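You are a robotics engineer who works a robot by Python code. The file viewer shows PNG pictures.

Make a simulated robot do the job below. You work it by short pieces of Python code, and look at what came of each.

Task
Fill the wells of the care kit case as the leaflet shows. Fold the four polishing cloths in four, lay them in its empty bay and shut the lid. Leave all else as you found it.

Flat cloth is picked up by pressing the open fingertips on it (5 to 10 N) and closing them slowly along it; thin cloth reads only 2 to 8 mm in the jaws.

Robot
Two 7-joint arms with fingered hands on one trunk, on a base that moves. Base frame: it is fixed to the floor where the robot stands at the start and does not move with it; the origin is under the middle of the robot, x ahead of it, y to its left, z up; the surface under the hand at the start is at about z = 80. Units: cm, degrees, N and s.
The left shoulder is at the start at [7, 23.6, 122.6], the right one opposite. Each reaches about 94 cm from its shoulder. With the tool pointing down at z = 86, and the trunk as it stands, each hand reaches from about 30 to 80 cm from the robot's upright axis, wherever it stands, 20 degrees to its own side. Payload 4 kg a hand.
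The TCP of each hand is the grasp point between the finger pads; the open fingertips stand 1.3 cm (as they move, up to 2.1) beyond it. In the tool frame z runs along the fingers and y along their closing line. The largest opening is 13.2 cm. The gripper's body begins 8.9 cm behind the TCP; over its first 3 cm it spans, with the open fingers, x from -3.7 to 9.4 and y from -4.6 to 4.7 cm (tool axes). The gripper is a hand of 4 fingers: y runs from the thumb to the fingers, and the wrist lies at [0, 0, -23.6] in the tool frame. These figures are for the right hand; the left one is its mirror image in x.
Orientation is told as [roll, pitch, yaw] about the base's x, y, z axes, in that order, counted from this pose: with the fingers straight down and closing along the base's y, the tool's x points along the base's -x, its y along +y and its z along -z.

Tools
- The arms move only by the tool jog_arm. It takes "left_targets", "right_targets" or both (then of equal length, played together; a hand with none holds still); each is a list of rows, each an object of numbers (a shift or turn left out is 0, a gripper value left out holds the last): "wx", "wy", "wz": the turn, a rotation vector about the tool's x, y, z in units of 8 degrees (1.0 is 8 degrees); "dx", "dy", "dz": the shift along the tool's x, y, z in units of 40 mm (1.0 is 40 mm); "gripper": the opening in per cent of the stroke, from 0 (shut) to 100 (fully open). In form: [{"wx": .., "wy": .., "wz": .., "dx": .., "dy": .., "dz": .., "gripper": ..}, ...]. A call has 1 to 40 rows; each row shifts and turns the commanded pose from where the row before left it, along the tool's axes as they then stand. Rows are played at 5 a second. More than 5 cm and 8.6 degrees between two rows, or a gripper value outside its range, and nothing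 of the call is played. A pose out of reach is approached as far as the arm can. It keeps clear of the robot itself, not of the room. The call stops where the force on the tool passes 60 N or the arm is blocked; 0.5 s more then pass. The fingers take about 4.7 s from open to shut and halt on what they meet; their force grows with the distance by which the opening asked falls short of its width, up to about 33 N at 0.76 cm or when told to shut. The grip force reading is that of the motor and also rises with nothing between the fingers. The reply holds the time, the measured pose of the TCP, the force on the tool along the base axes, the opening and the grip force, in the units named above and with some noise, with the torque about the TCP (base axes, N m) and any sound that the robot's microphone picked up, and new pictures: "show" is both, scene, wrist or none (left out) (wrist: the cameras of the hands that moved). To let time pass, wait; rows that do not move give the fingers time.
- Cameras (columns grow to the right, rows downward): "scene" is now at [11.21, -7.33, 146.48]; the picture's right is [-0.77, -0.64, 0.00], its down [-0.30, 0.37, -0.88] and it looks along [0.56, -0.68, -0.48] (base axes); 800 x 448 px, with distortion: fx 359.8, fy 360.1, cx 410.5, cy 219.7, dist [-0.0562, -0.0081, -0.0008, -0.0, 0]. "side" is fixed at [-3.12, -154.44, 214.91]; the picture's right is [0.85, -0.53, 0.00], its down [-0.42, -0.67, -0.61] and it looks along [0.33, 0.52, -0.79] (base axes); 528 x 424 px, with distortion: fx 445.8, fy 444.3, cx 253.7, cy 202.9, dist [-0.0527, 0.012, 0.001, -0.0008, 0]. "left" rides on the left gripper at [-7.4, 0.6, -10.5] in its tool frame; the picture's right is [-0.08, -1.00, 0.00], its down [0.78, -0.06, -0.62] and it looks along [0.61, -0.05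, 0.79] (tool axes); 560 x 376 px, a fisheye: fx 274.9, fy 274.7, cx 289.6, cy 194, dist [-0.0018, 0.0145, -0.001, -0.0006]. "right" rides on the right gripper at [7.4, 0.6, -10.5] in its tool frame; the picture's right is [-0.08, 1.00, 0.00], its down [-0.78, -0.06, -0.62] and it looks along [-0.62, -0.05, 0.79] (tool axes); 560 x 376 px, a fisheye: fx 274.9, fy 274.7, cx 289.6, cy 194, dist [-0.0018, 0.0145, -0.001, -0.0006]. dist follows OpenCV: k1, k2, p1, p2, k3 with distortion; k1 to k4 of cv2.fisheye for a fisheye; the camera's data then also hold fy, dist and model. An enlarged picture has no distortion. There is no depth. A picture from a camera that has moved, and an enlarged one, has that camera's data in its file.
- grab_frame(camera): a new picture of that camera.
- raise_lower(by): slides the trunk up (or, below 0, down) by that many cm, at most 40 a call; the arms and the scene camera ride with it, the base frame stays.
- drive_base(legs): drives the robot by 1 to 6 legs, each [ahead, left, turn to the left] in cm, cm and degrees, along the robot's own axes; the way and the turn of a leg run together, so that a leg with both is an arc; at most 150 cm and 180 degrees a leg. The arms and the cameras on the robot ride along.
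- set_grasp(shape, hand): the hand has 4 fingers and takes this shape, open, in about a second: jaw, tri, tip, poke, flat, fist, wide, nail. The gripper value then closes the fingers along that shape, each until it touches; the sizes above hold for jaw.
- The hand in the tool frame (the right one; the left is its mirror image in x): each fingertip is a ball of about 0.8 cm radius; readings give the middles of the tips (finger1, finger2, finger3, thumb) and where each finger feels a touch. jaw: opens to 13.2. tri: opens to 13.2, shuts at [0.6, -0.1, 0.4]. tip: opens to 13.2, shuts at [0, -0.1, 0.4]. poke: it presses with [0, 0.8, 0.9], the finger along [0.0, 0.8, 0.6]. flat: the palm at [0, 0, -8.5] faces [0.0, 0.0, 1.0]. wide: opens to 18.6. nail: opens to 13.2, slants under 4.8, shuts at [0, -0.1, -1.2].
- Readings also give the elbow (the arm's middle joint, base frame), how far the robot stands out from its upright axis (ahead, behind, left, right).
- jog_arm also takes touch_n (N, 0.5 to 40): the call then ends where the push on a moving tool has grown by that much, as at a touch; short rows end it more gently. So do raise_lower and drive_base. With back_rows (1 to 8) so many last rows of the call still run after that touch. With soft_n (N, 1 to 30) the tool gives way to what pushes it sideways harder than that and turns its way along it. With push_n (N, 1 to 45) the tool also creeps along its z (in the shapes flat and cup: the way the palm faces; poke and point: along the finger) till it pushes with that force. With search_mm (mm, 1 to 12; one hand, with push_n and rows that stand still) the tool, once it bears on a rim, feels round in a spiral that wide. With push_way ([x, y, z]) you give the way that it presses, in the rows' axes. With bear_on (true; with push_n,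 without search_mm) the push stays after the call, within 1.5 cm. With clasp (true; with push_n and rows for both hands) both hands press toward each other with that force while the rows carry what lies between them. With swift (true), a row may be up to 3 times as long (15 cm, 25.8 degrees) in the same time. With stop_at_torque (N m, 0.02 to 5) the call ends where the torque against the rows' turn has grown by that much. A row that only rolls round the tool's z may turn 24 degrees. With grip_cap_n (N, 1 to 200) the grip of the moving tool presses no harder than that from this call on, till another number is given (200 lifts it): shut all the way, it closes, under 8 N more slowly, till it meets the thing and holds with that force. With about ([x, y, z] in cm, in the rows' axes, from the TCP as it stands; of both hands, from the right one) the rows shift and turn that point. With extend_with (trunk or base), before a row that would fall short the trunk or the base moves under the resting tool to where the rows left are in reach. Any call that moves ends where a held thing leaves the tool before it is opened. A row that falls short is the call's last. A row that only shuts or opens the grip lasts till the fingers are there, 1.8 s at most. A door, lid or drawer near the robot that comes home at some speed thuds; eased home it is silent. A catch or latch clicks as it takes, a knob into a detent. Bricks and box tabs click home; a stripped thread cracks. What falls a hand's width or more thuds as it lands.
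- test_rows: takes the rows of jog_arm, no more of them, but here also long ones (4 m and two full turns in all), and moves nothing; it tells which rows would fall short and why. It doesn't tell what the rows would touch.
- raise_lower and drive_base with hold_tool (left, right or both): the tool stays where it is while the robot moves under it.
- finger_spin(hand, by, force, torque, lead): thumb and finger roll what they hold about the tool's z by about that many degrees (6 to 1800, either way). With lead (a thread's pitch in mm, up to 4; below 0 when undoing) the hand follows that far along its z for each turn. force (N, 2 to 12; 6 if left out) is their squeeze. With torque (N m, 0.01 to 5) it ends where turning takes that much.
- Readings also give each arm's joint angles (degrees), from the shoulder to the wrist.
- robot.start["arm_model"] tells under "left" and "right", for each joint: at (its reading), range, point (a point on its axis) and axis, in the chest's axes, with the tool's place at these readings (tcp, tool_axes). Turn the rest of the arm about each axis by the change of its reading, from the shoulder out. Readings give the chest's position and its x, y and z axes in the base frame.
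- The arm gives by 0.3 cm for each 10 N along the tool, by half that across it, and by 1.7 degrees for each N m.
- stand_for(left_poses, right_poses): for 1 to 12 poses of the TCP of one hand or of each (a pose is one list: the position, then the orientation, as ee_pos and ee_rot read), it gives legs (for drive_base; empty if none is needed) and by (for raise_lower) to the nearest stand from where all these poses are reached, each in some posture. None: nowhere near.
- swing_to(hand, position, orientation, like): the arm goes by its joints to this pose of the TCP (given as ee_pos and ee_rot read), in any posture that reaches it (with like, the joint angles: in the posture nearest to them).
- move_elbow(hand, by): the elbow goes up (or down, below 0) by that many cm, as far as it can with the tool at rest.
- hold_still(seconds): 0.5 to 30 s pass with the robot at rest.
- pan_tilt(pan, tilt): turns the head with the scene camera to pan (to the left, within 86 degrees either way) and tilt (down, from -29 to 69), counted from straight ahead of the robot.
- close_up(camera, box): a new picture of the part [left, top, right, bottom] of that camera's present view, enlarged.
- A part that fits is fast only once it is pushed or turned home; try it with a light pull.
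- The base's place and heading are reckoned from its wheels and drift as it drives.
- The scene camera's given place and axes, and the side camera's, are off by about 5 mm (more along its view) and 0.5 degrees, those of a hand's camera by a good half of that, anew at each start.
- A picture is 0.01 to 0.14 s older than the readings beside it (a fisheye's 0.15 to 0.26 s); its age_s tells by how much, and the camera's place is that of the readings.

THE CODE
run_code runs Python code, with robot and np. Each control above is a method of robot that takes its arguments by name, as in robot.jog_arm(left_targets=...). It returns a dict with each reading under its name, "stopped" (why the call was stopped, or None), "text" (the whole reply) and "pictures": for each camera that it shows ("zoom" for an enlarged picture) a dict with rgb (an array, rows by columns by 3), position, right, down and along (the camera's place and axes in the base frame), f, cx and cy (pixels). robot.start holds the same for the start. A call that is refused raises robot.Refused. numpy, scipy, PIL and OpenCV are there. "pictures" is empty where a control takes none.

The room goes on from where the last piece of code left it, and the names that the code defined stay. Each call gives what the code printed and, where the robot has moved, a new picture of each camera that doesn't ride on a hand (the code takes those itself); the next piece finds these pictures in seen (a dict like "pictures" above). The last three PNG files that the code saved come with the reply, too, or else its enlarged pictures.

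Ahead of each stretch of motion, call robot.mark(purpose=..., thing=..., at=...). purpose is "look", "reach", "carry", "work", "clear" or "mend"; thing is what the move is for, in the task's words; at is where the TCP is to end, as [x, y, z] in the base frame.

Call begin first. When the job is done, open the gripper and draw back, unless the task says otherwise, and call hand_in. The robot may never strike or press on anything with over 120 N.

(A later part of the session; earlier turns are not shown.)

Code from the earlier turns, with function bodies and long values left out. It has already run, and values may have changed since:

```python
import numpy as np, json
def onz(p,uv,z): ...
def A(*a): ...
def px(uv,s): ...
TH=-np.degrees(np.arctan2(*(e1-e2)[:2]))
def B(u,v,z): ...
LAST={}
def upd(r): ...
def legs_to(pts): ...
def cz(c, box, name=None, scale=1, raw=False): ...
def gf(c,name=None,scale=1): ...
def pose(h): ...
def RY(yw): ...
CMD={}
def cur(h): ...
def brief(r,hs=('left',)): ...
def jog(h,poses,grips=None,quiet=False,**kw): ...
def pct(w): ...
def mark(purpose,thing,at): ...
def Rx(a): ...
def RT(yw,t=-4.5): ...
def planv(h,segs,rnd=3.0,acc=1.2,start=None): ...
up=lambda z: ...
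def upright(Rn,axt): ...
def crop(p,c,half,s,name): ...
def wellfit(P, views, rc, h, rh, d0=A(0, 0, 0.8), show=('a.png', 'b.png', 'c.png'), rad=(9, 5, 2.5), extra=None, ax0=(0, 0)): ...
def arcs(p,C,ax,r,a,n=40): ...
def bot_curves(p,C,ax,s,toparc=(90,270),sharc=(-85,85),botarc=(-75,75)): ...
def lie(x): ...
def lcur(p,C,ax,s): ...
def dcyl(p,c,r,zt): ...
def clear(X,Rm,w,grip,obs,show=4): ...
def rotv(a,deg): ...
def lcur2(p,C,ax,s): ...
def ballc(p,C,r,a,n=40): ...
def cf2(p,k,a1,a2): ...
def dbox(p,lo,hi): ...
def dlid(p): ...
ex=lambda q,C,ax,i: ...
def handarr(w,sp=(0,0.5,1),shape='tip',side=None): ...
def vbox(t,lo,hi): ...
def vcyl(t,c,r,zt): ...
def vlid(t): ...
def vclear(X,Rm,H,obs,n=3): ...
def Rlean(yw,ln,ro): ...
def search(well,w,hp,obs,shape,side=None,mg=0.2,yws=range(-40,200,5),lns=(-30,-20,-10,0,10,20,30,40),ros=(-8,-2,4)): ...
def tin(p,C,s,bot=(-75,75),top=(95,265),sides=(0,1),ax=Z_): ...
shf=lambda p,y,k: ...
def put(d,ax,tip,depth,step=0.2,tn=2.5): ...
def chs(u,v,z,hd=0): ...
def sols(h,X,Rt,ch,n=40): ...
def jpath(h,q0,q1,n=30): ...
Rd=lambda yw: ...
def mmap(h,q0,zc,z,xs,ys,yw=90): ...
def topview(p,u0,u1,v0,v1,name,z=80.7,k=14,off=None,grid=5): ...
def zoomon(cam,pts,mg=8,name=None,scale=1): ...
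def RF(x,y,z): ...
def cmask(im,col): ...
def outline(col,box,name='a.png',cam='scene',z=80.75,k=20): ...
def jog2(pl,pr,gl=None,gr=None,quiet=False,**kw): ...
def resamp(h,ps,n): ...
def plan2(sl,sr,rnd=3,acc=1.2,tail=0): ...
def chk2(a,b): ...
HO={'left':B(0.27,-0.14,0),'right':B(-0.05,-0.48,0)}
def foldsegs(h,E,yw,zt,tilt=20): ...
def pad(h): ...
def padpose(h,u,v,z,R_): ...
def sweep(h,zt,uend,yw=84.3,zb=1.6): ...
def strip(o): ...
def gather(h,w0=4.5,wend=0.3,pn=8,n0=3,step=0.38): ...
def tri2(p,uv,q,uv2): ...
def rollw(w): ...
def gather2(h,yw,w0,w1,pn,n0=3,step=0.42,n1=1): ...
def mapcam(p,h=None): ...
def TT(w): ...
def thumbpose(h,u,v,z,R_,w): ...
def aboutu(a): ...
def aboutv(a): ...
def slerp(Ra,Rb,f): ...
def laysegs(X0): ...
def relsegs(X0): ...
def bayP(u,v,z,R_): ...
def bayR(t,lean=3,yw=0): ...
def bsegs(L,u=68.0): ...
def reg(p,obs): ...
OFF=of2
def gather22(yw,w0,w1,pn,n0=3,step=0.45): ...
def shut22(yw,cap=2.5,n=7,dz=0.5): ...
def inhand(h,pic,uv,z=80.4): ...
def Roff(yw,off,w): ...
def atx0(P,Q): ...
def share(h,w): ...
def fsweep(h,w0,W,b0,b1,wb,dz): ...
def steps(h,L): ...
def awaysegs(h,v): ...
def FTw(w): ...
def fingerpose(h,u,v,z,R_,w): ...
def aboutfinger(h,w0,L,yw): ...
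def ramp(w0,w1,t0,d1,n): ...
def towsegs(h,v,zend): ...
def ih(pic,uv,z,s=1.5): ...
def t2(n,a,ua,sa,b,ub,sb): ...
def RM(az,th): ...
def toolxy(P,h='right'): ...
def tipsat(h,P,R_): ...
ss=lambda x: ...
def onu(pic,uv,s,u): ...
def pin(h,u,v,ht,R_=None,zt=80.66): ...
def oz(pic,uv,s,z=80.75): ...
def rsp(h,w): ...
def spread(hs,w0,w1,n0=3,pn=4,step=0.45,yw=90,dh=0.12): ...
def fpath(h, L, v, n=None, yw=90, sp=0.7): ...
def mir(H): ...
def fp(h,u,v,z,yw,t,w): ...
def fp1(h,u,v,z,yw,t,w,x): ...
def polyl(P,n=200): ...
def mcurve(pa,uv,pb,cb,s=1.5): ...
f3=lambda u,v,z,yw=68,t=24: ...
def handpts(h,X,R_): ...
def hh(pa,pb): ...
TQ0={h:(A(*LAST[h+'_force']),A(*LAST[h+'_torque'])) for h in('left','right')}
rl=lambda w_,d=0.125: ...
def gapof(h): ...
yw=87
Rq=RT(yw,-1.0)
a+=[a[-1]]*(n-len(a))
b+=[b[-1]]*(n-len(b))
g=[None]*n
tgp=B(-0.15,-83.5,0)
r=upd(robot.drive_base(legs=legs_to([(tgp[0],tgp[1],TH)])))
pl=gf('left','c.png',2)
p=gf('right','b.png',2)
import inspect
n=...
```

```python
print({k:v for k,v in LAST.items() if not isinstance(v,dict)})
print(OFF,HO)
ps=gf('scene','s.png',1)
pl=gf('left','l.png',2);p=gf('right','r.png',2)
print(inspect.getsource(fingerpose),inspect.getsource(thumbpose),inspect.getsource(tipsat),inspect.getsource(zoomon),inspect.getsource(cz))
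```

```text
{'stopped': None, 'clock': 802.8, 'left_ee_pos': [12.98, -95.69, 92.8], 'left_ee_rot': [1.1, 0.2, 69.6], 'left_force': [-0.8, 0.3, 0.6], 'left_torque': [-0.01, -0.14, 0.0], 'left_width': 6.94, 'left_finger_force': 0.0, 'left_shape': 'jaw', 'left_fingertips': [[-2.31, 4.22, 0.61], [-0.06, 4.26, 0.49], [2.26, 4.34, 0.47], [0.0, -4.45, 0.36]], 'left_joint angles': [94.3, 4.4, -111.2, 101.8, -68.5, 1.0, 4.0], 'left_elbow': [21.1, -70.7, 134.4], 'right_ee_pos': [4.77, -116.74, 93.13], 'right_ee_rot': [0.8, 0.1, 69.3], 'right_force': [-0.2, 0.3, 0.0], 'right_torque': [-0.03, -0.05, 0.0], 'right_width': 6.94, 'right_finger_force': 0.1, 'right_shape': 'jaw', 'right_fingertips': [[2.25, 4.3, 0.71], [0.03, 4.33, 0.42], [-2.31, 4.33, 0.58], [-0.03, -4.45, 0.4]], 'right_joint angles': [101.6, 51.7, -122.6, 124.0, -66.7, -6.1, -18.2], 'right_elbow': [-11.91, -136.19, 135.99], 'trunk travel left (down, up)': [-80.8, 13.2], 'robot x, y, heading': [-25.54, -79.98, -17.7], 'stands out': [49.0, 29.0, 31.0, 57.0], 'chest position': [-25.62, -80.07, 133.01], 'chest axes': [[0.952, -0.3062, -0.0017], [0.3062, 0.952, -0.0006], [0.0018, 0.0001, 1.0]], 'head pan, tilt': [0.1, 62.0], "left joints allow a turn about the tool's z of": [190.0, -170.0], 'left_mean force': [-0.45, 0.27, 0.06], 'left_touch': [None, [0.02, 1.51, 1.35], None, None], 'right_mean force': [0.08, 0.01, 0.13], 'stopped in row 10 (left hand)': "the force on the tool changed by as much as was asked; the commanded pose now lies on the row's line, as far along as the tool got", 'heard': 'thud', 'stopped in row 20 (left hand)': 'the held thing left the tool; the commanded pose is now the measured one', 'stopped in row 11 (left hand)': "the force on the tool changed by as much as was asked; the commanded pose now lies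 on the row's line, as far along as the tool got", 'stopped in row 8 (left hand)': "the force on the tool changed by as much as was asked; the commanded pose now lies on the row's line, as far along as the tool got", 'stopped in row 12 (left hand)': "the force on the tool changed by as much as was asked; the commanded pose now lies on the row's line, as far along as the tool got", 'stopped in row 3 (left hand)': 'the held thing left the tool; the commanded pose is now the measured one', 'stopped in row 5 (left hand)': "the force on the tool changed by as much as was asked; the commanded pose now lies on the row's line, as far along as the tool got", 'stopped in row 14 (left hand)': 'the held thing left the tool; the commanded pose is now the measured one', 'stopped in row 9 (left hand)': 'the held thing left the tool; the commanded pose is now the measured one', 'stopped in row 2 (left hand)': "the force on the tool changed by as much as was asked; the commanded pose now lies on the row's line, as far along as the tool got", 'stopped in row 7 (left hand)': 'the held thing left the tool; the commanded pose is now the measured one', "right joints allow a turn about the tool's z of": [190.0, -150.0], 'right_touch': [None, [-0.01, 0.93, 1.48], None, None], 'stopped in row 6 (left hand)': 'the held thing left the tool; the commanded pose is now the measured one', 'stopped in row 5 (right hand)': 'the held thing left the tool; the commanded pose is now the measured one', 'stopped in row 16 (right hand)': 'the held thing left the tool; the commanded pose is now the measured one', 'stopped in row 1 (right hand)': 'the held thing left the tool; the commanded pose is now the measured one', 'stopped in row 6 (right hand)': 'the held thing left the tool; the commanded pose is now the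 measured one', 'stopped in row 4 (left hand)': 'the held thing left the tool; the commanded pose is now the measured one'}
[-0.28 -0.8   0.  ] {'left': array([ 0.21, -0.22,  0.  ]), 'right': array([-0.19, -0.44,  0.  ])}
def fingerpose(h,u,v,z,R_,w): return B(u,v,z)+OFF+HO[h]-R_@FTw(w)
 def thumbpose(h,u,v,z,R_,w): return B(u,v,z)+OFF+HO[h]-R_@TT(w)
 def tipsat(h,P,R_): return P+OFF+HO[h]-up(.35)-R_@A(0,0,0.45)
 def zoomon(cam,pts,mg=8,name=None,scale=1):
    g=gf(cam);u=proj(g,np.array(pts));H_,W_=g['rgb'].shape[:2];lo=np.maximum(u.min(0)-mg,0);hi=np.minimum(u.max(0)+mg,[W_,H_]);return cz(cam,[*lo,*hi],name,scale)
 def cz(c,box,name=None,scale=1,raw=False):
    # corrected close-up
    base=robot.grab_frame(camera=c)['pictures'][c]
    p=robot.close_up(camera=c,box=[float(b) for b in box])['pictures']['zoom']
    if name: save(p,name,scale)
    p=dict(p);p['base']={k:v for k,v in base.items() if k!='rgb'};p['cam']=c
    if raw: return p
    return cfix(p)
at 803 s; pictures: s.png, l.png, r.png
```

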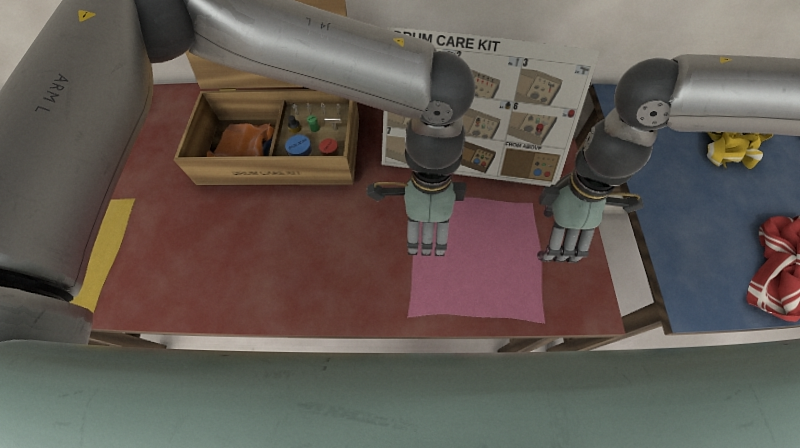

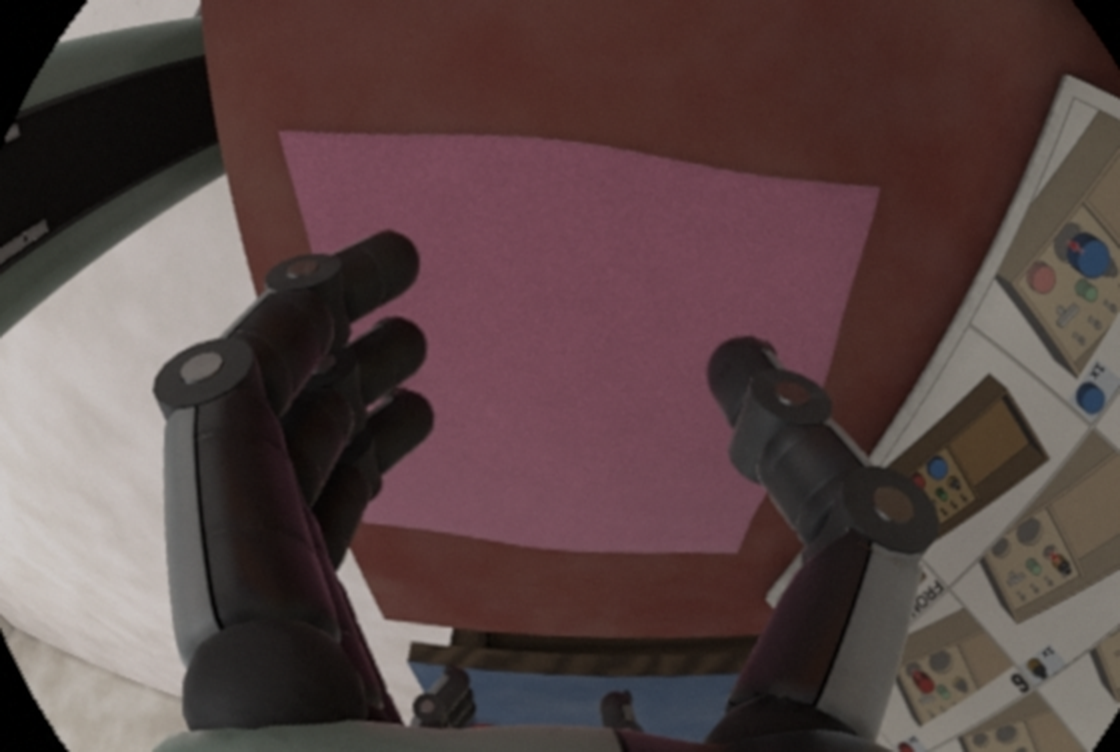

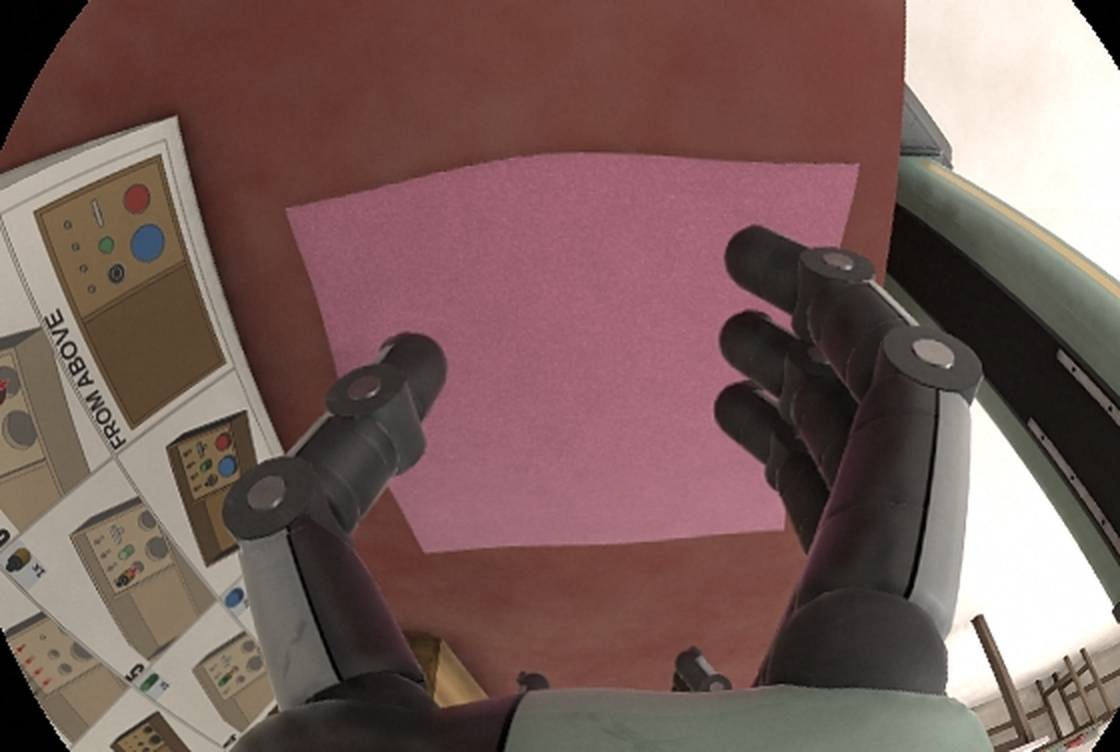

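```python
def told(h,u,v,z): return B(u,v,z)+OFF+HO[h]
XL=told('left',41.07,-86.7,82.0);XR=told('right',40.06,-107.7,82.0)
Rg=RT(86.8,rollw(7))
print(hh((XL,Rg),(XR,Rg)))
mark('reach','pink polishing cloth',XL)
a,b=plan2([(XL+up(2),Rg,2.5),(XL,Rg,1.0)],[(XR+up(2),Rg,2.5),(XR,Rg,1.0)],rnd=1.5,acc=0.8,tail=3)
print(len(a),chk2(a,b))
r=jog2(a,b)
for h in('left','right'): TQ0[h]=(A(*LAST[h+'_force']),A(*LAST[h+'_torque']));print(h,TQ0[h],LAST[h+'_mean force'])
pl=gf('left','l.png',2);p=gf('right','r.png',2)
```

```text
(np.float64(12.58), 'wrist', 'wrist')
12 True
t=805.3 stopped=None
 left T=[ 41.28 -87.83  81.92] rot=[ 0.9  -0.1  86.73] F=[-0.79  0.17  0.7 ] w=6.94 gf=0.0 q=[  83    0 -119   90  -61   -6   -3]
 right T=[  39.96 -109.09   81.99] rot=[ 0.9   0.   86.83] F=[-0.09  0.29  0.5 ] w=6.94 gf=0.0 q=[  86   46 -124  112  -56  -15  -25]
 left joints allow a turn about the tool's z of: [180.0, -180.0]
 right joints allow a turn about the tool's z of: [200.0, -150.0]
left (array([-0.7,  0.4,  0.7]), array([-0.02, -0.12,  0.  ])) [-0.54, 0.25, 0.59]
right (array([0. , 0.3, 0.5]), array([-0.04,  0.01,  0.  ])) [0.01, 0.21, 0.53]
at 805 s; pictures: scene, side, l.png, r.png
```

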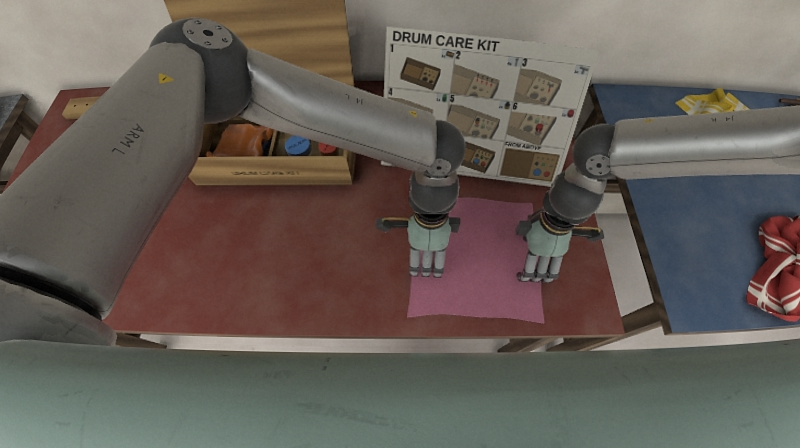

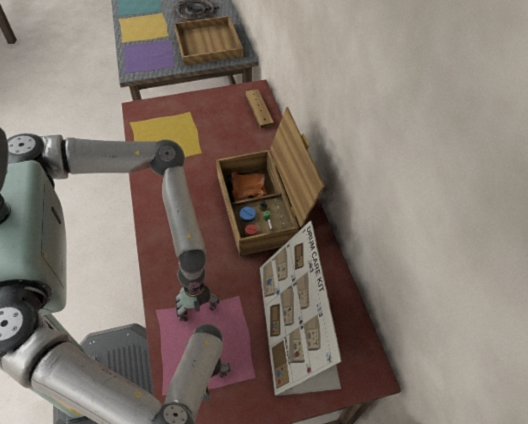

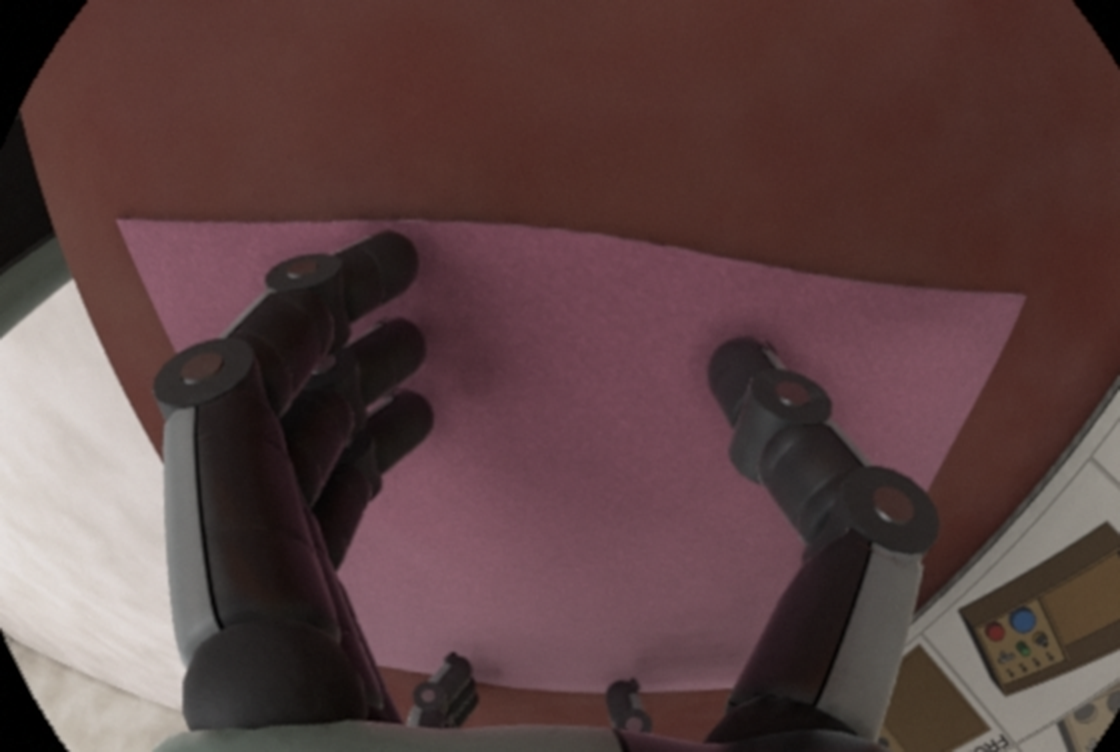

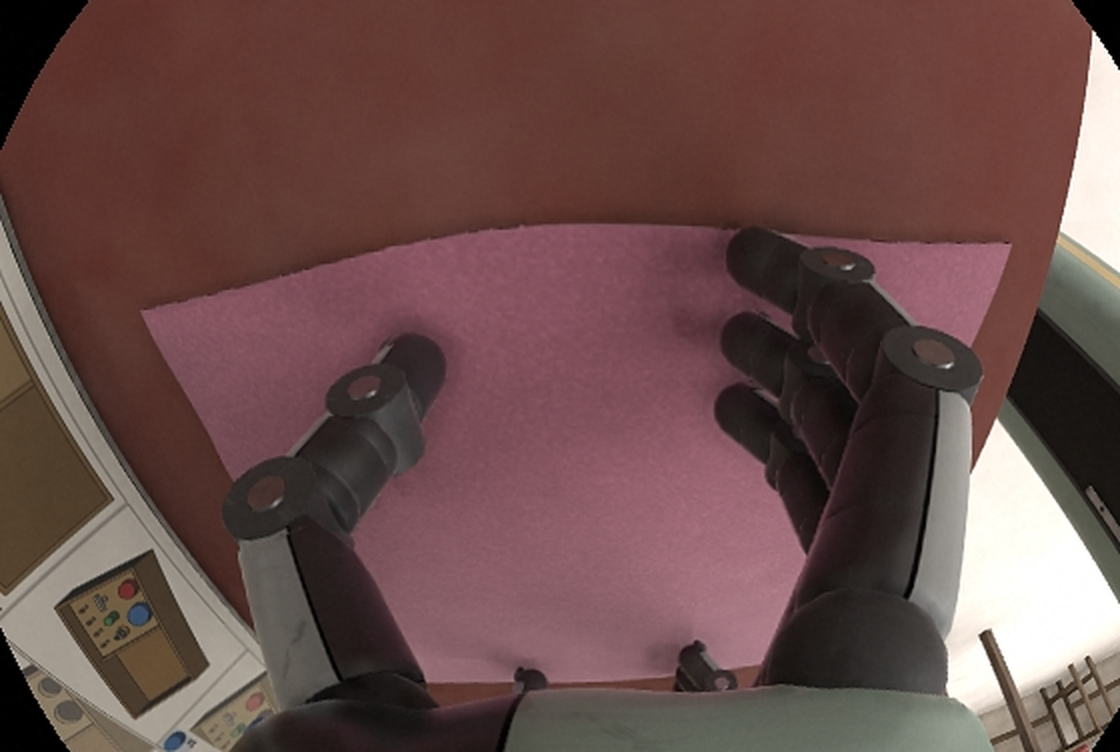

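```python
def sides(h,pic,uvN,uvF,s=2,z=80.42):
    X,Rm=pose(h);out=[]
    for uv in(uvN,uvF):
        P=onz(pic,px(uv,s),z);d=Rm.T@(P-X);out.append(d.round(2))
    print(h,'near (tool x,y,z)',out[0],'far',out[1],'centre y',round((out[0][1]+out[1][1])/2,2),'len',round(np.linalg.norm(out[0]-out[1]),2));return out
sides('left',pl,(117,219),(1025,296));sides('right',p,(1011,243),(141,310))
for z in(80.3,80.6): sides('left',pl,(117,219),(1025,296),z=z);sides('right',p,(1011,243),(141,310),z=z)
print(LAST['left_fingertips'],LAST['right_fingertips'])
```

```text
left near (tool x,y,z) [-3.33 13.38  1.72] far [ -3.14 -13.56   1.29] centre y -0.09 len 26.94
right near (tool x,y,z) [ 2.34 13.26  1.78] far [  2.74 -13.62   1.36] centre y -0.18 len 26.89
left near (tool x,y,z) [-3.29 13.51  1.84] far [ -3.1  -13.7    1.41] centre y -0.09 len 27.21
right near (tool x,y,z) [ 2.29 13.39  1.9 ] far [  2.69 -13.75   1.47] centre y -0.18 len 27.15
left near (tool x,y,z) [-3.4  13.18  1.53] far [ -3.21 -13.35   1.12] centre y -0.08 len 26.53
right near (tool x,y,z) [ 2.42 13.08  1.6 ] far [  2.81 -13.41   1.18] centre y -0.17 len 26.5
[[-2.31, 4.22, 0.61], [-0.06, 4.26, 0.49], [2.26, 4.34, 0.47], [0.0, -4.45, 0.36]] [[2.25, 4.3, 0.71], [0.03, 4.33, 0.42], [-2.31, 4.33, 0.58], [-0.03, -4.45, 0.4]]
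at 805 s; pictures: none, as the robot has not moved
```

```python
mark('work','pink polishing cloth',XR-up(.4))
X,Rm=cur('right');r=jog('right',[(X-up(.25),Rm)]*5,push_n=6);share('right',7)
mark('work','pink polishing cloth',XL-up(.4))
X,Rm=cur('left');r=jog('left',[(X-up(.25),Rm)]*5,push_n=6);share('left',7)
print(LAST['left_touch'],LAST['right_touch'])
```

```text
t=806.7 stopped=None
 right T=[  39.97 -109.09   81.6 ] rot=[ 0.6   0.1  86.93] F=[-0.78  0.49  4.  ] w=6.94 gf=0.0 q=[  85   46 -124  111  -56  -16  -26]
 right joints allow a turn about the tool's z of: [200.0, -150.0]
right Fz 3.5 Fy 0.7 centre of pressure y -2.6 of +- 4.5 [[2.23, 4.31, 0.51], [0.03, 4.33, 0.42], [-2.31, 4.33, 0.58], [0.06, -4.46, 0.29]]
t=807.9 stopped=None
 left T=[ 41.34 -87.77  81.68] rot=[ 0.6  -0.2  86.83] F=[-0.74  1.34  4.9 ] w=6.94 gf=0.0 q=[  83    0 -119   90  -61   -7   -3]
 left joints allow a turn about the tool's z of: [180.0, -180.0]
left Fz 4.2 Fy 0.1 centre of pressure y -2.48 of +- 4.5 [[-2.32, 4.27, 0.44], [-0.06, 4.26, 0.49], [2.26, 4.34, 0.47], [0.03, -4.41, 0.31]]
[None, [0.02, 1.51, 1.35], None, None] [None, [-0.01, 0.93, 1.48], None, None]
at 808 s; pictures: scene, side
```

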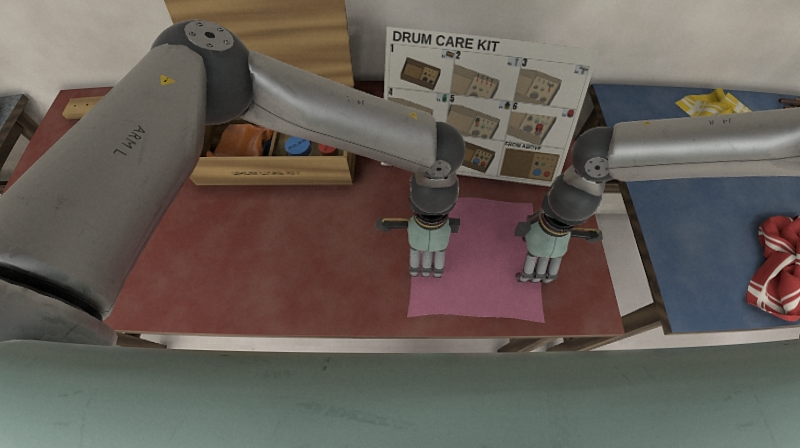

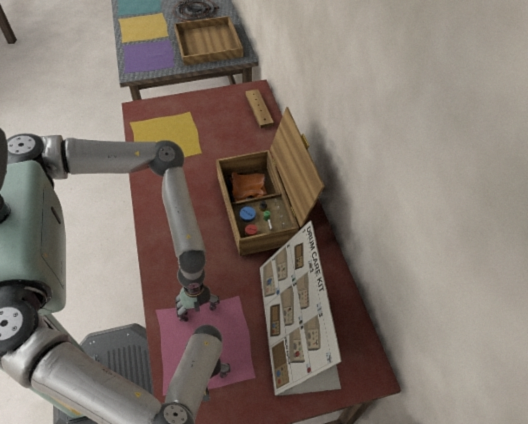

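```python
X,_=cur('left');r=jog('left',[(X,RT(86.8,rollw(7)+0.9))]*4,push_n=6);share('left',7);print(r['text'])
```

```text
t=809.2 stopped=None
 left T=[ 41.35 -87.79  81.66] rot=[ 0.4   0.2  86.83] F=[-1.02  1.56  8.3 ] w=6.98 gf=0.1 q=[  83    0 -119   90  -61   -7   -4]
 left joints allow a turn about the tool's z of: [180.0, -180.0]
left Fz 7.6 Fy 0.4 centre of pressure y -0.35 of +- 4.5 [[-2.32, 4.27, 0.44], [-0.06, 4.26, 0.49], [2.26, 4.34, 0.47], [-0.07, -4.51, 0.32]]
clock: 809.2
left_ee_pos: [12.82, -96.19, 81.66]
left_ee_rot: [0.4, 0.2, 69.2]
left_force: [-0.5, 1.8, 8.3]
left_mean force: [-0.21, 1.47, 6.32]
left_torque: [0.05, -0.17, -0.01]
left_width: 6.98
left_finger_force: 0.1
left_shape: jaw
left_fingertips: [[-2.32, 4.27, 0.44], [-0.06, 4.26, 0.49], [2.26, 4.34, 0.47], [-0.07, -4.51, 0.32]]
left_joint angles: [82.6, 0.5, -119.1, 90.0, -60.7, -7.0, -3.5]
left_elbow: [19.9, -72.7, 127.0]
right_ee_pos: [5.06, -116.07, 81.62]
right_ee_rot: [0.5, 0.0, 69.3]
right_force: [-0.9, 0.7, 4.8]
right_mean force: [-1.0, 0.76, 5.08]
right_torque: [-0.13, -0.15, 0.01]
right_width: 7.07
right_finger_force: 0.0
right_shape: jaw
right_fingertips: [[2.23, 4.31, 0.51], [0.03, 4.33, 0.42], [-2.31, 4.33, 0.58], [0.01, -4.52, 0.43]]
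right_joint angles: [85.2, 45.8, -124.4, 111.4, -55.4, -15.7, -25.5]
right_elbow: [-8.9, -134.49, 129.02]
left joints allow a turn about the tool's z of: [180.0, -180.0]
trunk travel left (down, up): [-80.8, 13.2]
robot x, y, heading: [-25.54, -80.01, -17.7]
stands out: [49.0, 29.0, 30.0, 55.0]
chest position: [-25.74, -80.15, 133.05]
chest axes: [[0.9519, -0.3064, -0.001], [0.3064, 0.9519, 0.0003], [0.0009, -0.0006, 1.0]]
head pan, tilt: [0.1, 62.0]
at 809 s; pictures: scene, side
```

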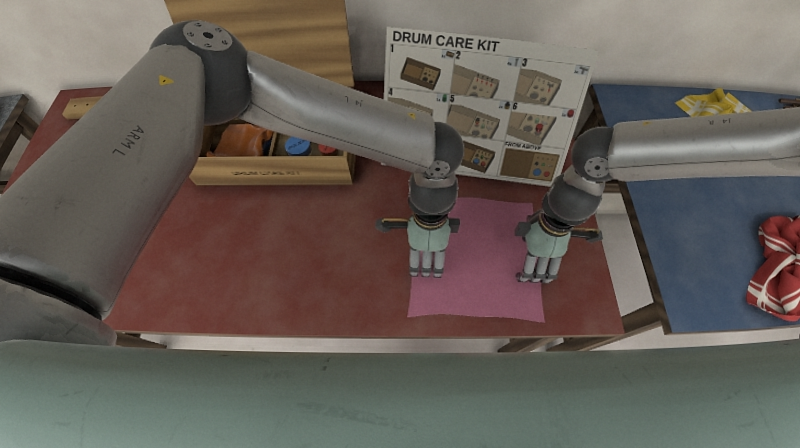

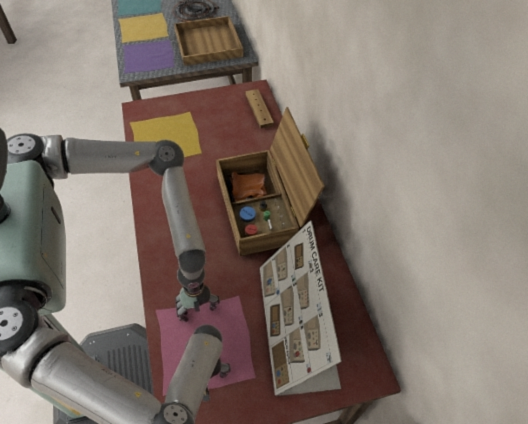

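```python
def gather3(h,w0,w1,pn,n0=0,step=0.42,n1=0,dt=0):
    X,Rm=cur(h);n=int(np.ceil((w0-w1)/step));W=list(np.linspace(w0,w1,n+1)[1:]);f=lambda w:(X,Rm@Rx(rollw(w)-rollw(w0)+dt))
    ps=[f(w0)]*n0+[f(w) for w in W]+[f(w1)]*n1
    r=jog(h,ps,[None]*n0+[pct(w) for w in W]+[None]*n1,push_n=pn,grip_cap_n=200);print(LAST[h+'_fingertips']);return r
gather3('left',7,1.5,6.5,n1=1);share('left',1.5)
pl=gf('left','l.png',2);p=gf('right','r.png',2)
```

```text
t=813.8 stopped=stopped in row 15 (left hand): the held thing left the tool; the commanded pose is now the measured one
 left T=[ 41.32 -87.9   81.67] rot=[ 1.5   0.2  86.73] F=[-0.12  0.38  5.6 ] w=1.31 gf=0.1 q=[  82    0 -119   89  -61   -6   -4]
 left joints allow a turn about the tool's z of: [180.0, -190.0]
 stopped in row 15 (left hand): the held thing left the tool; the commanded pose is now the measured one
[[-2.28, 1.42, 0.51], [-0.03, 1.39, 0.51], [2.23, 1.37, 0.53], [0.0, -1.29, 0.23]]
left Fz 4.9 Fy -0.5 centre of pressure y 1.32 of +- 1.7 [[-2.28, 1.42, 0.51], [-0.03, 1.39, 0.51], [2.23, 1.37, 0.53], [0.0, -1.29, 0.23]]
at 814 s; pictures: scene, side, l.png, r.png
```

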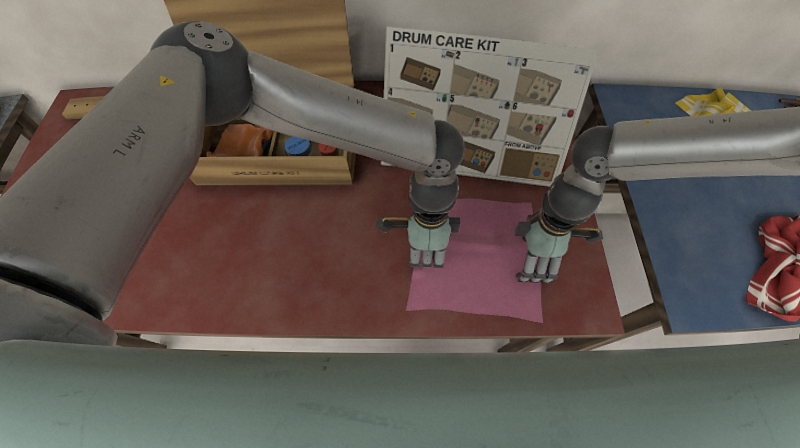

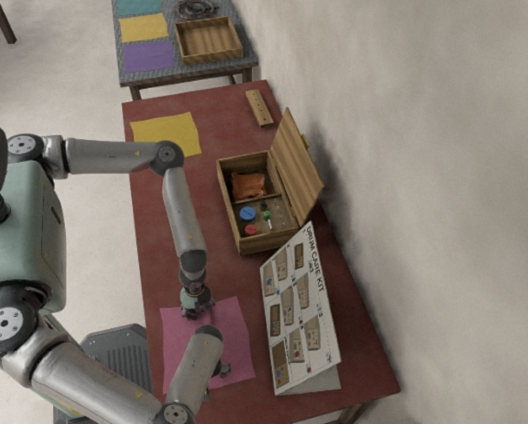

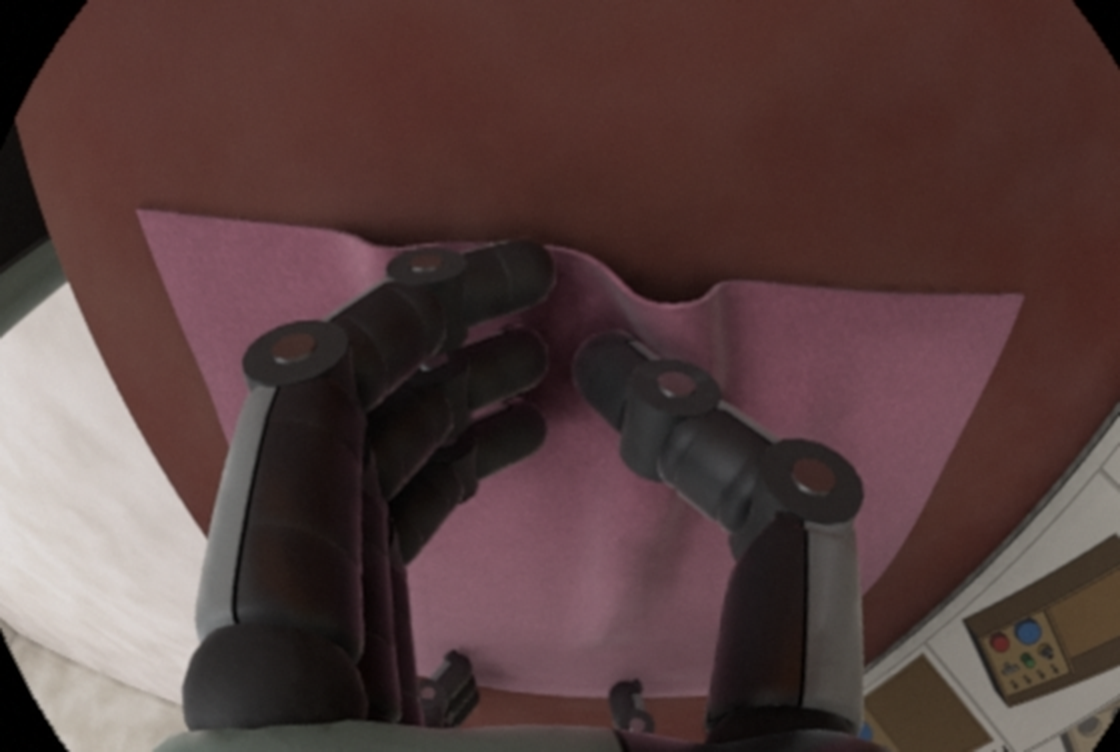

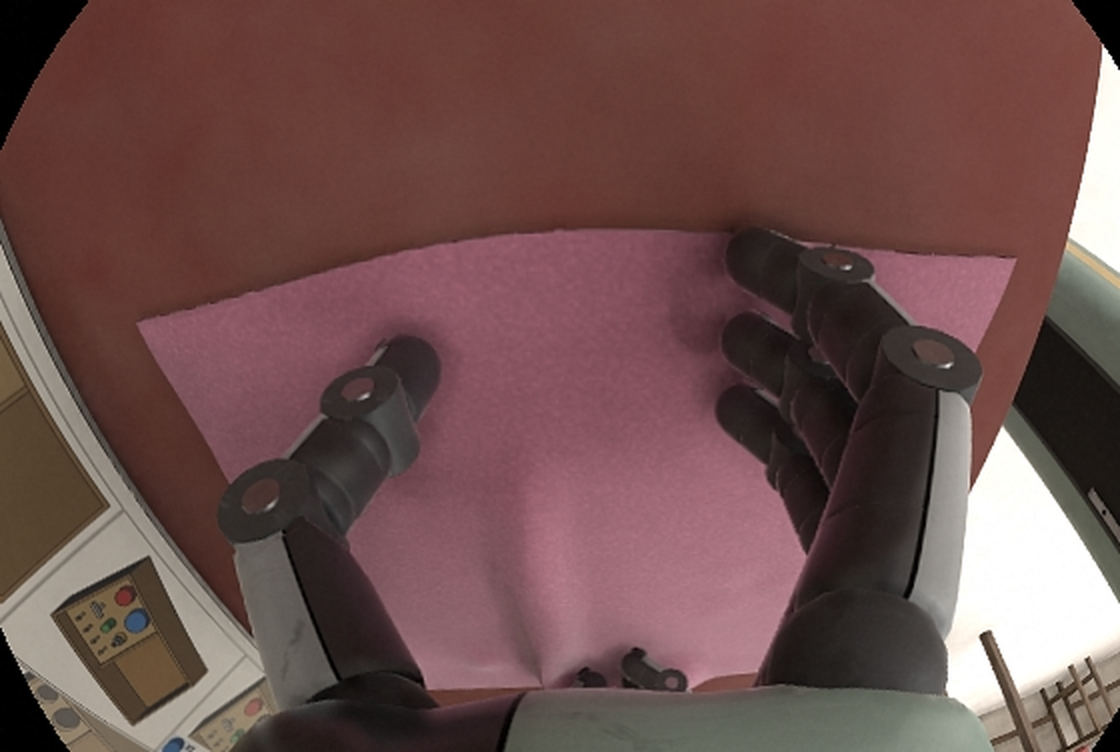

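```python
mark('mend','pink polishing cloth',XL+up(1.4))
Xl,Rl=cur('left');Xr,Rr=cur('right')
a=[(XL+up(z),Rg) for z in(0.2,0.9,1.4,1.5,1.5,1.5,1.5)];b=[(XR+up(z),Rg) for z in(0.1,0.4,0.6,0.6,0.6,0.6,0.6)]
r=jog2(a,b,[pct(w) for w in(1.5,2.0,3.2,4.6,6,7,7)],[pct(7)]*7)
pl=gf('left','l.png',2);p=gf('right','r.png',2)
print(LAST['left_fingertips'],LAST['right_fingertips'])
```

```text
t=816.8 stopped=None
 left T=[ 41.31 -87.6   83.29] rot=[ 1.    0.1  86.73] F=[-0.47  0.16  0.1 ] w=6.91 gf=0.0 q=[  84    1 -118   92  -62   -6   -3]
 right T=[  40.   -108.95   82.49] rot=[ 0.9   0.   86.83] F=[0.1  0.03 0.1 ] w=7.01 gf=0.1 q=[  86   46 -124  112  -57  -15  -25]
 left joints allow a turn about the tool's z of: [190.0, -180.0]
 right joints allow a turn about the tool's z of: [200.0, -150.0]
[[-2.32, 4.2, 0.4], [0.07, 4.2, 0.56], [2.35, 4.15, 0.56], [0.01, -4.39, 0.34]] [[2.3, 4.32, 0.61], [0.03, 4.33, 0.42], [-2.25, 4.32, 0.51], [0.01, -4.51, 0.33]]
at 817 s; pictures: scene, side, l.png, r.png
```

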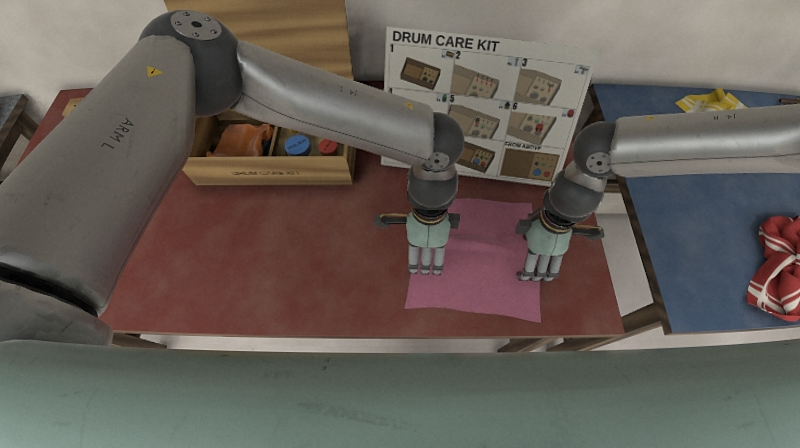

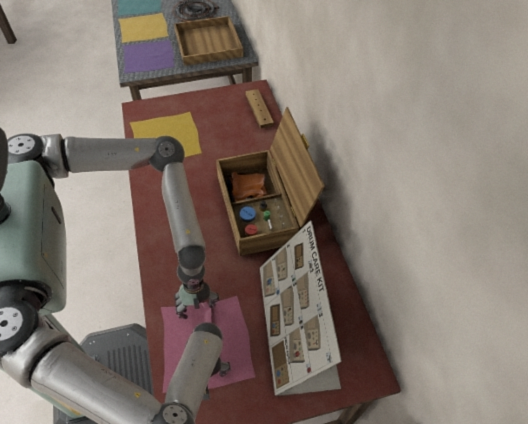

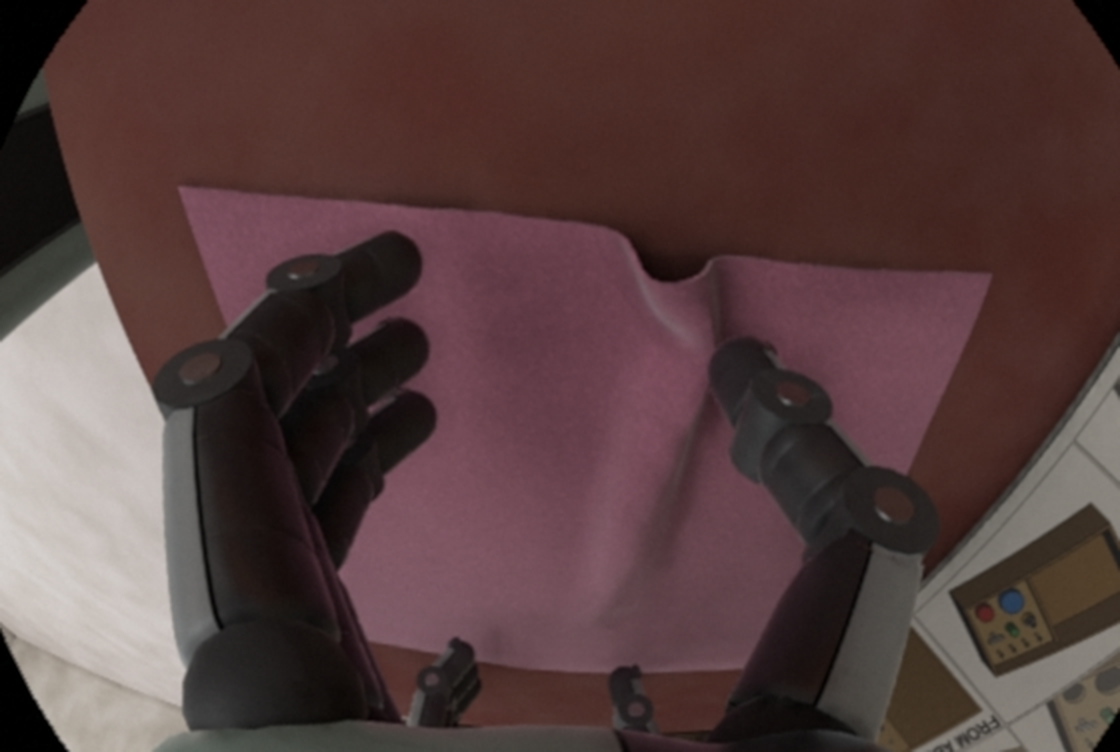

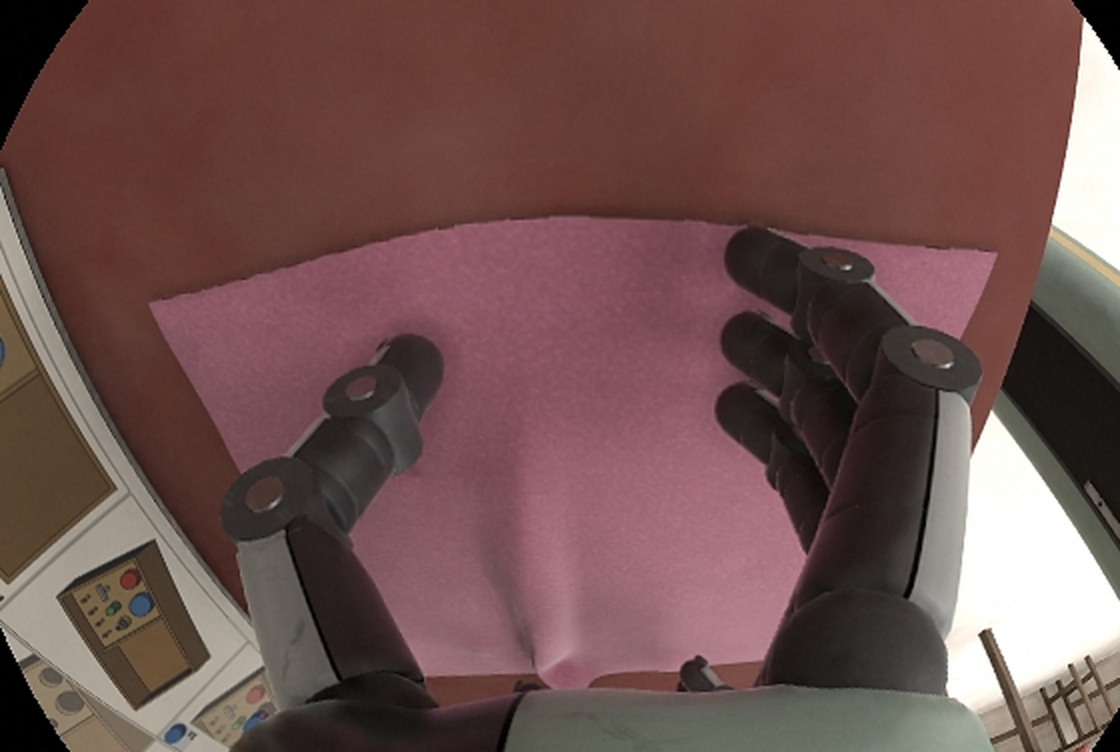

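```python
sides('left',pl,(178,186),(992,274));sides('right',p,(998,253),(149,303))
sides('left',pl,(612,229),(722,256));sides('left',pl,(400,206),(850,268))
```

```text
left near (tool x,y,z) [-3.69 11.79  3.07] far [ -3.07 -13.1    2.64] centre y -0.66 len 24.9
right near (tool x,y,z) [ 1.77 13.26  2.28] far [  2.71 -13.61   1.86] centre y -0.17 len 26.89
left near (tool x,y,z) [-2.52 -0.95  2.85] far [-2.09 -3.95  2.8 ] centre y -2.45 len 3.03
left near (tool x,y,z) [-2.84  4.59  2.95] far [-2.31 -7.8   2.73] centre y -1.6 len 12.4
at 817 s; pictures: none, as the robot has not moved
```

```python
X,Rm=pose('left');X2=X+Rm@A(0.3,-0.56,0);X2[2]=81.85
mark('reach','pink polishing cloth',X2)
r=jog('left',[(X2+up(0.9),Rg),(X2+up(0.3),Rg),(X2,Rg)],quiet=True)
mark('work','pink polishing cloth',X2)
r=gather2('left',86.8,7,4.2,6.5,n0=4,n1=0);share('left',4.2)
pl=gf('left','l.png',2)
```

```text
t=821.0 stopped=None
 left T=[ 41.88 -87.87  81.53] rot=[ 1.1   0.1  86.73] F=[-1.04  0.3   1.5 ] w=3.23 gf=7.5 q=[  82    0 -119   88  -61   -6   -5]
 left joints allow a turn about the tool's z of: [180.0, -190.0]
[[-2.38, 2.26, 0.39], [0.02, 2.31, 0.46], [2.26, 2.18, 0.37], [-0.02, -1.53, -0.1]]
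left Fz 0.8 Fy 0.3 centre of pressure y 4.48 of +- 3.0 [[-2.38, 2.26, 0.39], [0.02, 2.31, 0.46], [2.26, 2.18, 0.37], [-0.02, -1.53, -0.1]]
at 821 s; pictures: scene, side, l.png
```

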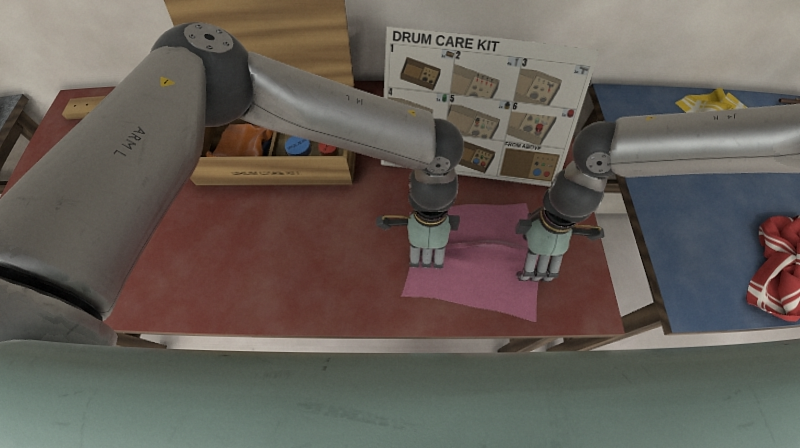

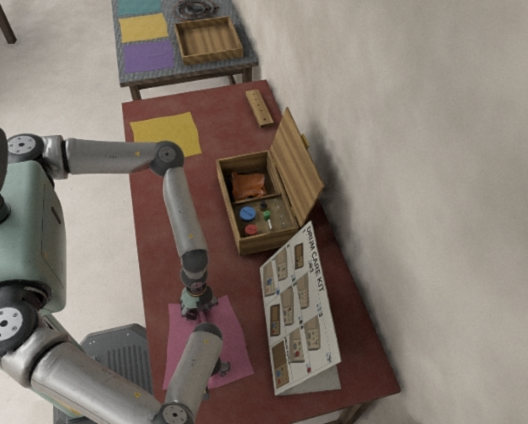

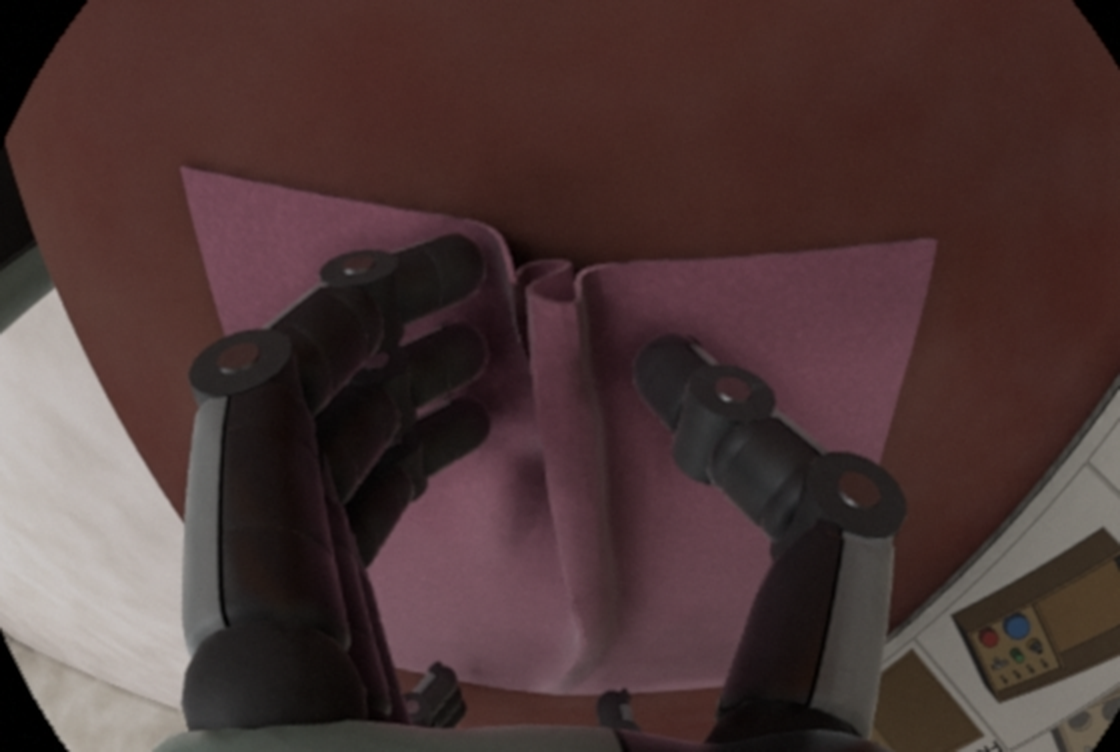

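```python
g=robot.grab_frame(camera='left');print(g['text'][:900])
r=upd(robot.hold_still(seconds=0.5));brief(r,('left','right'));print(LAST['left_fingertips'])
pl=gf('left','l.png',2);p=gf('right','r.png',2)
```

```text
taken
t=821.8 stopped=None
 left T=[ 41.83 -87.87  81.65] rot=[ 1.3   0.1  86.73] F=[-1.77  0.28  5.9 ] w=2.62 gf=0.8 q=[  82    0 -119   88  -61   -6   -5]
 right T=[  39.98 -108.96   82.5 ] rot=[ 0.9   0.   86.83] F=[0. 0. 0.] w=7.01 gf=0.0 q=[  86   46 -124  112  -57  -15  -25]
[[-2.28, 2.04, 0.46], [0.05, 2.18, 0.39], [2.26, 2.18, 0.37], [0.01, -1.77, 0.24]]
at 822 s; pictures: scene, side, l.png, r.png
```

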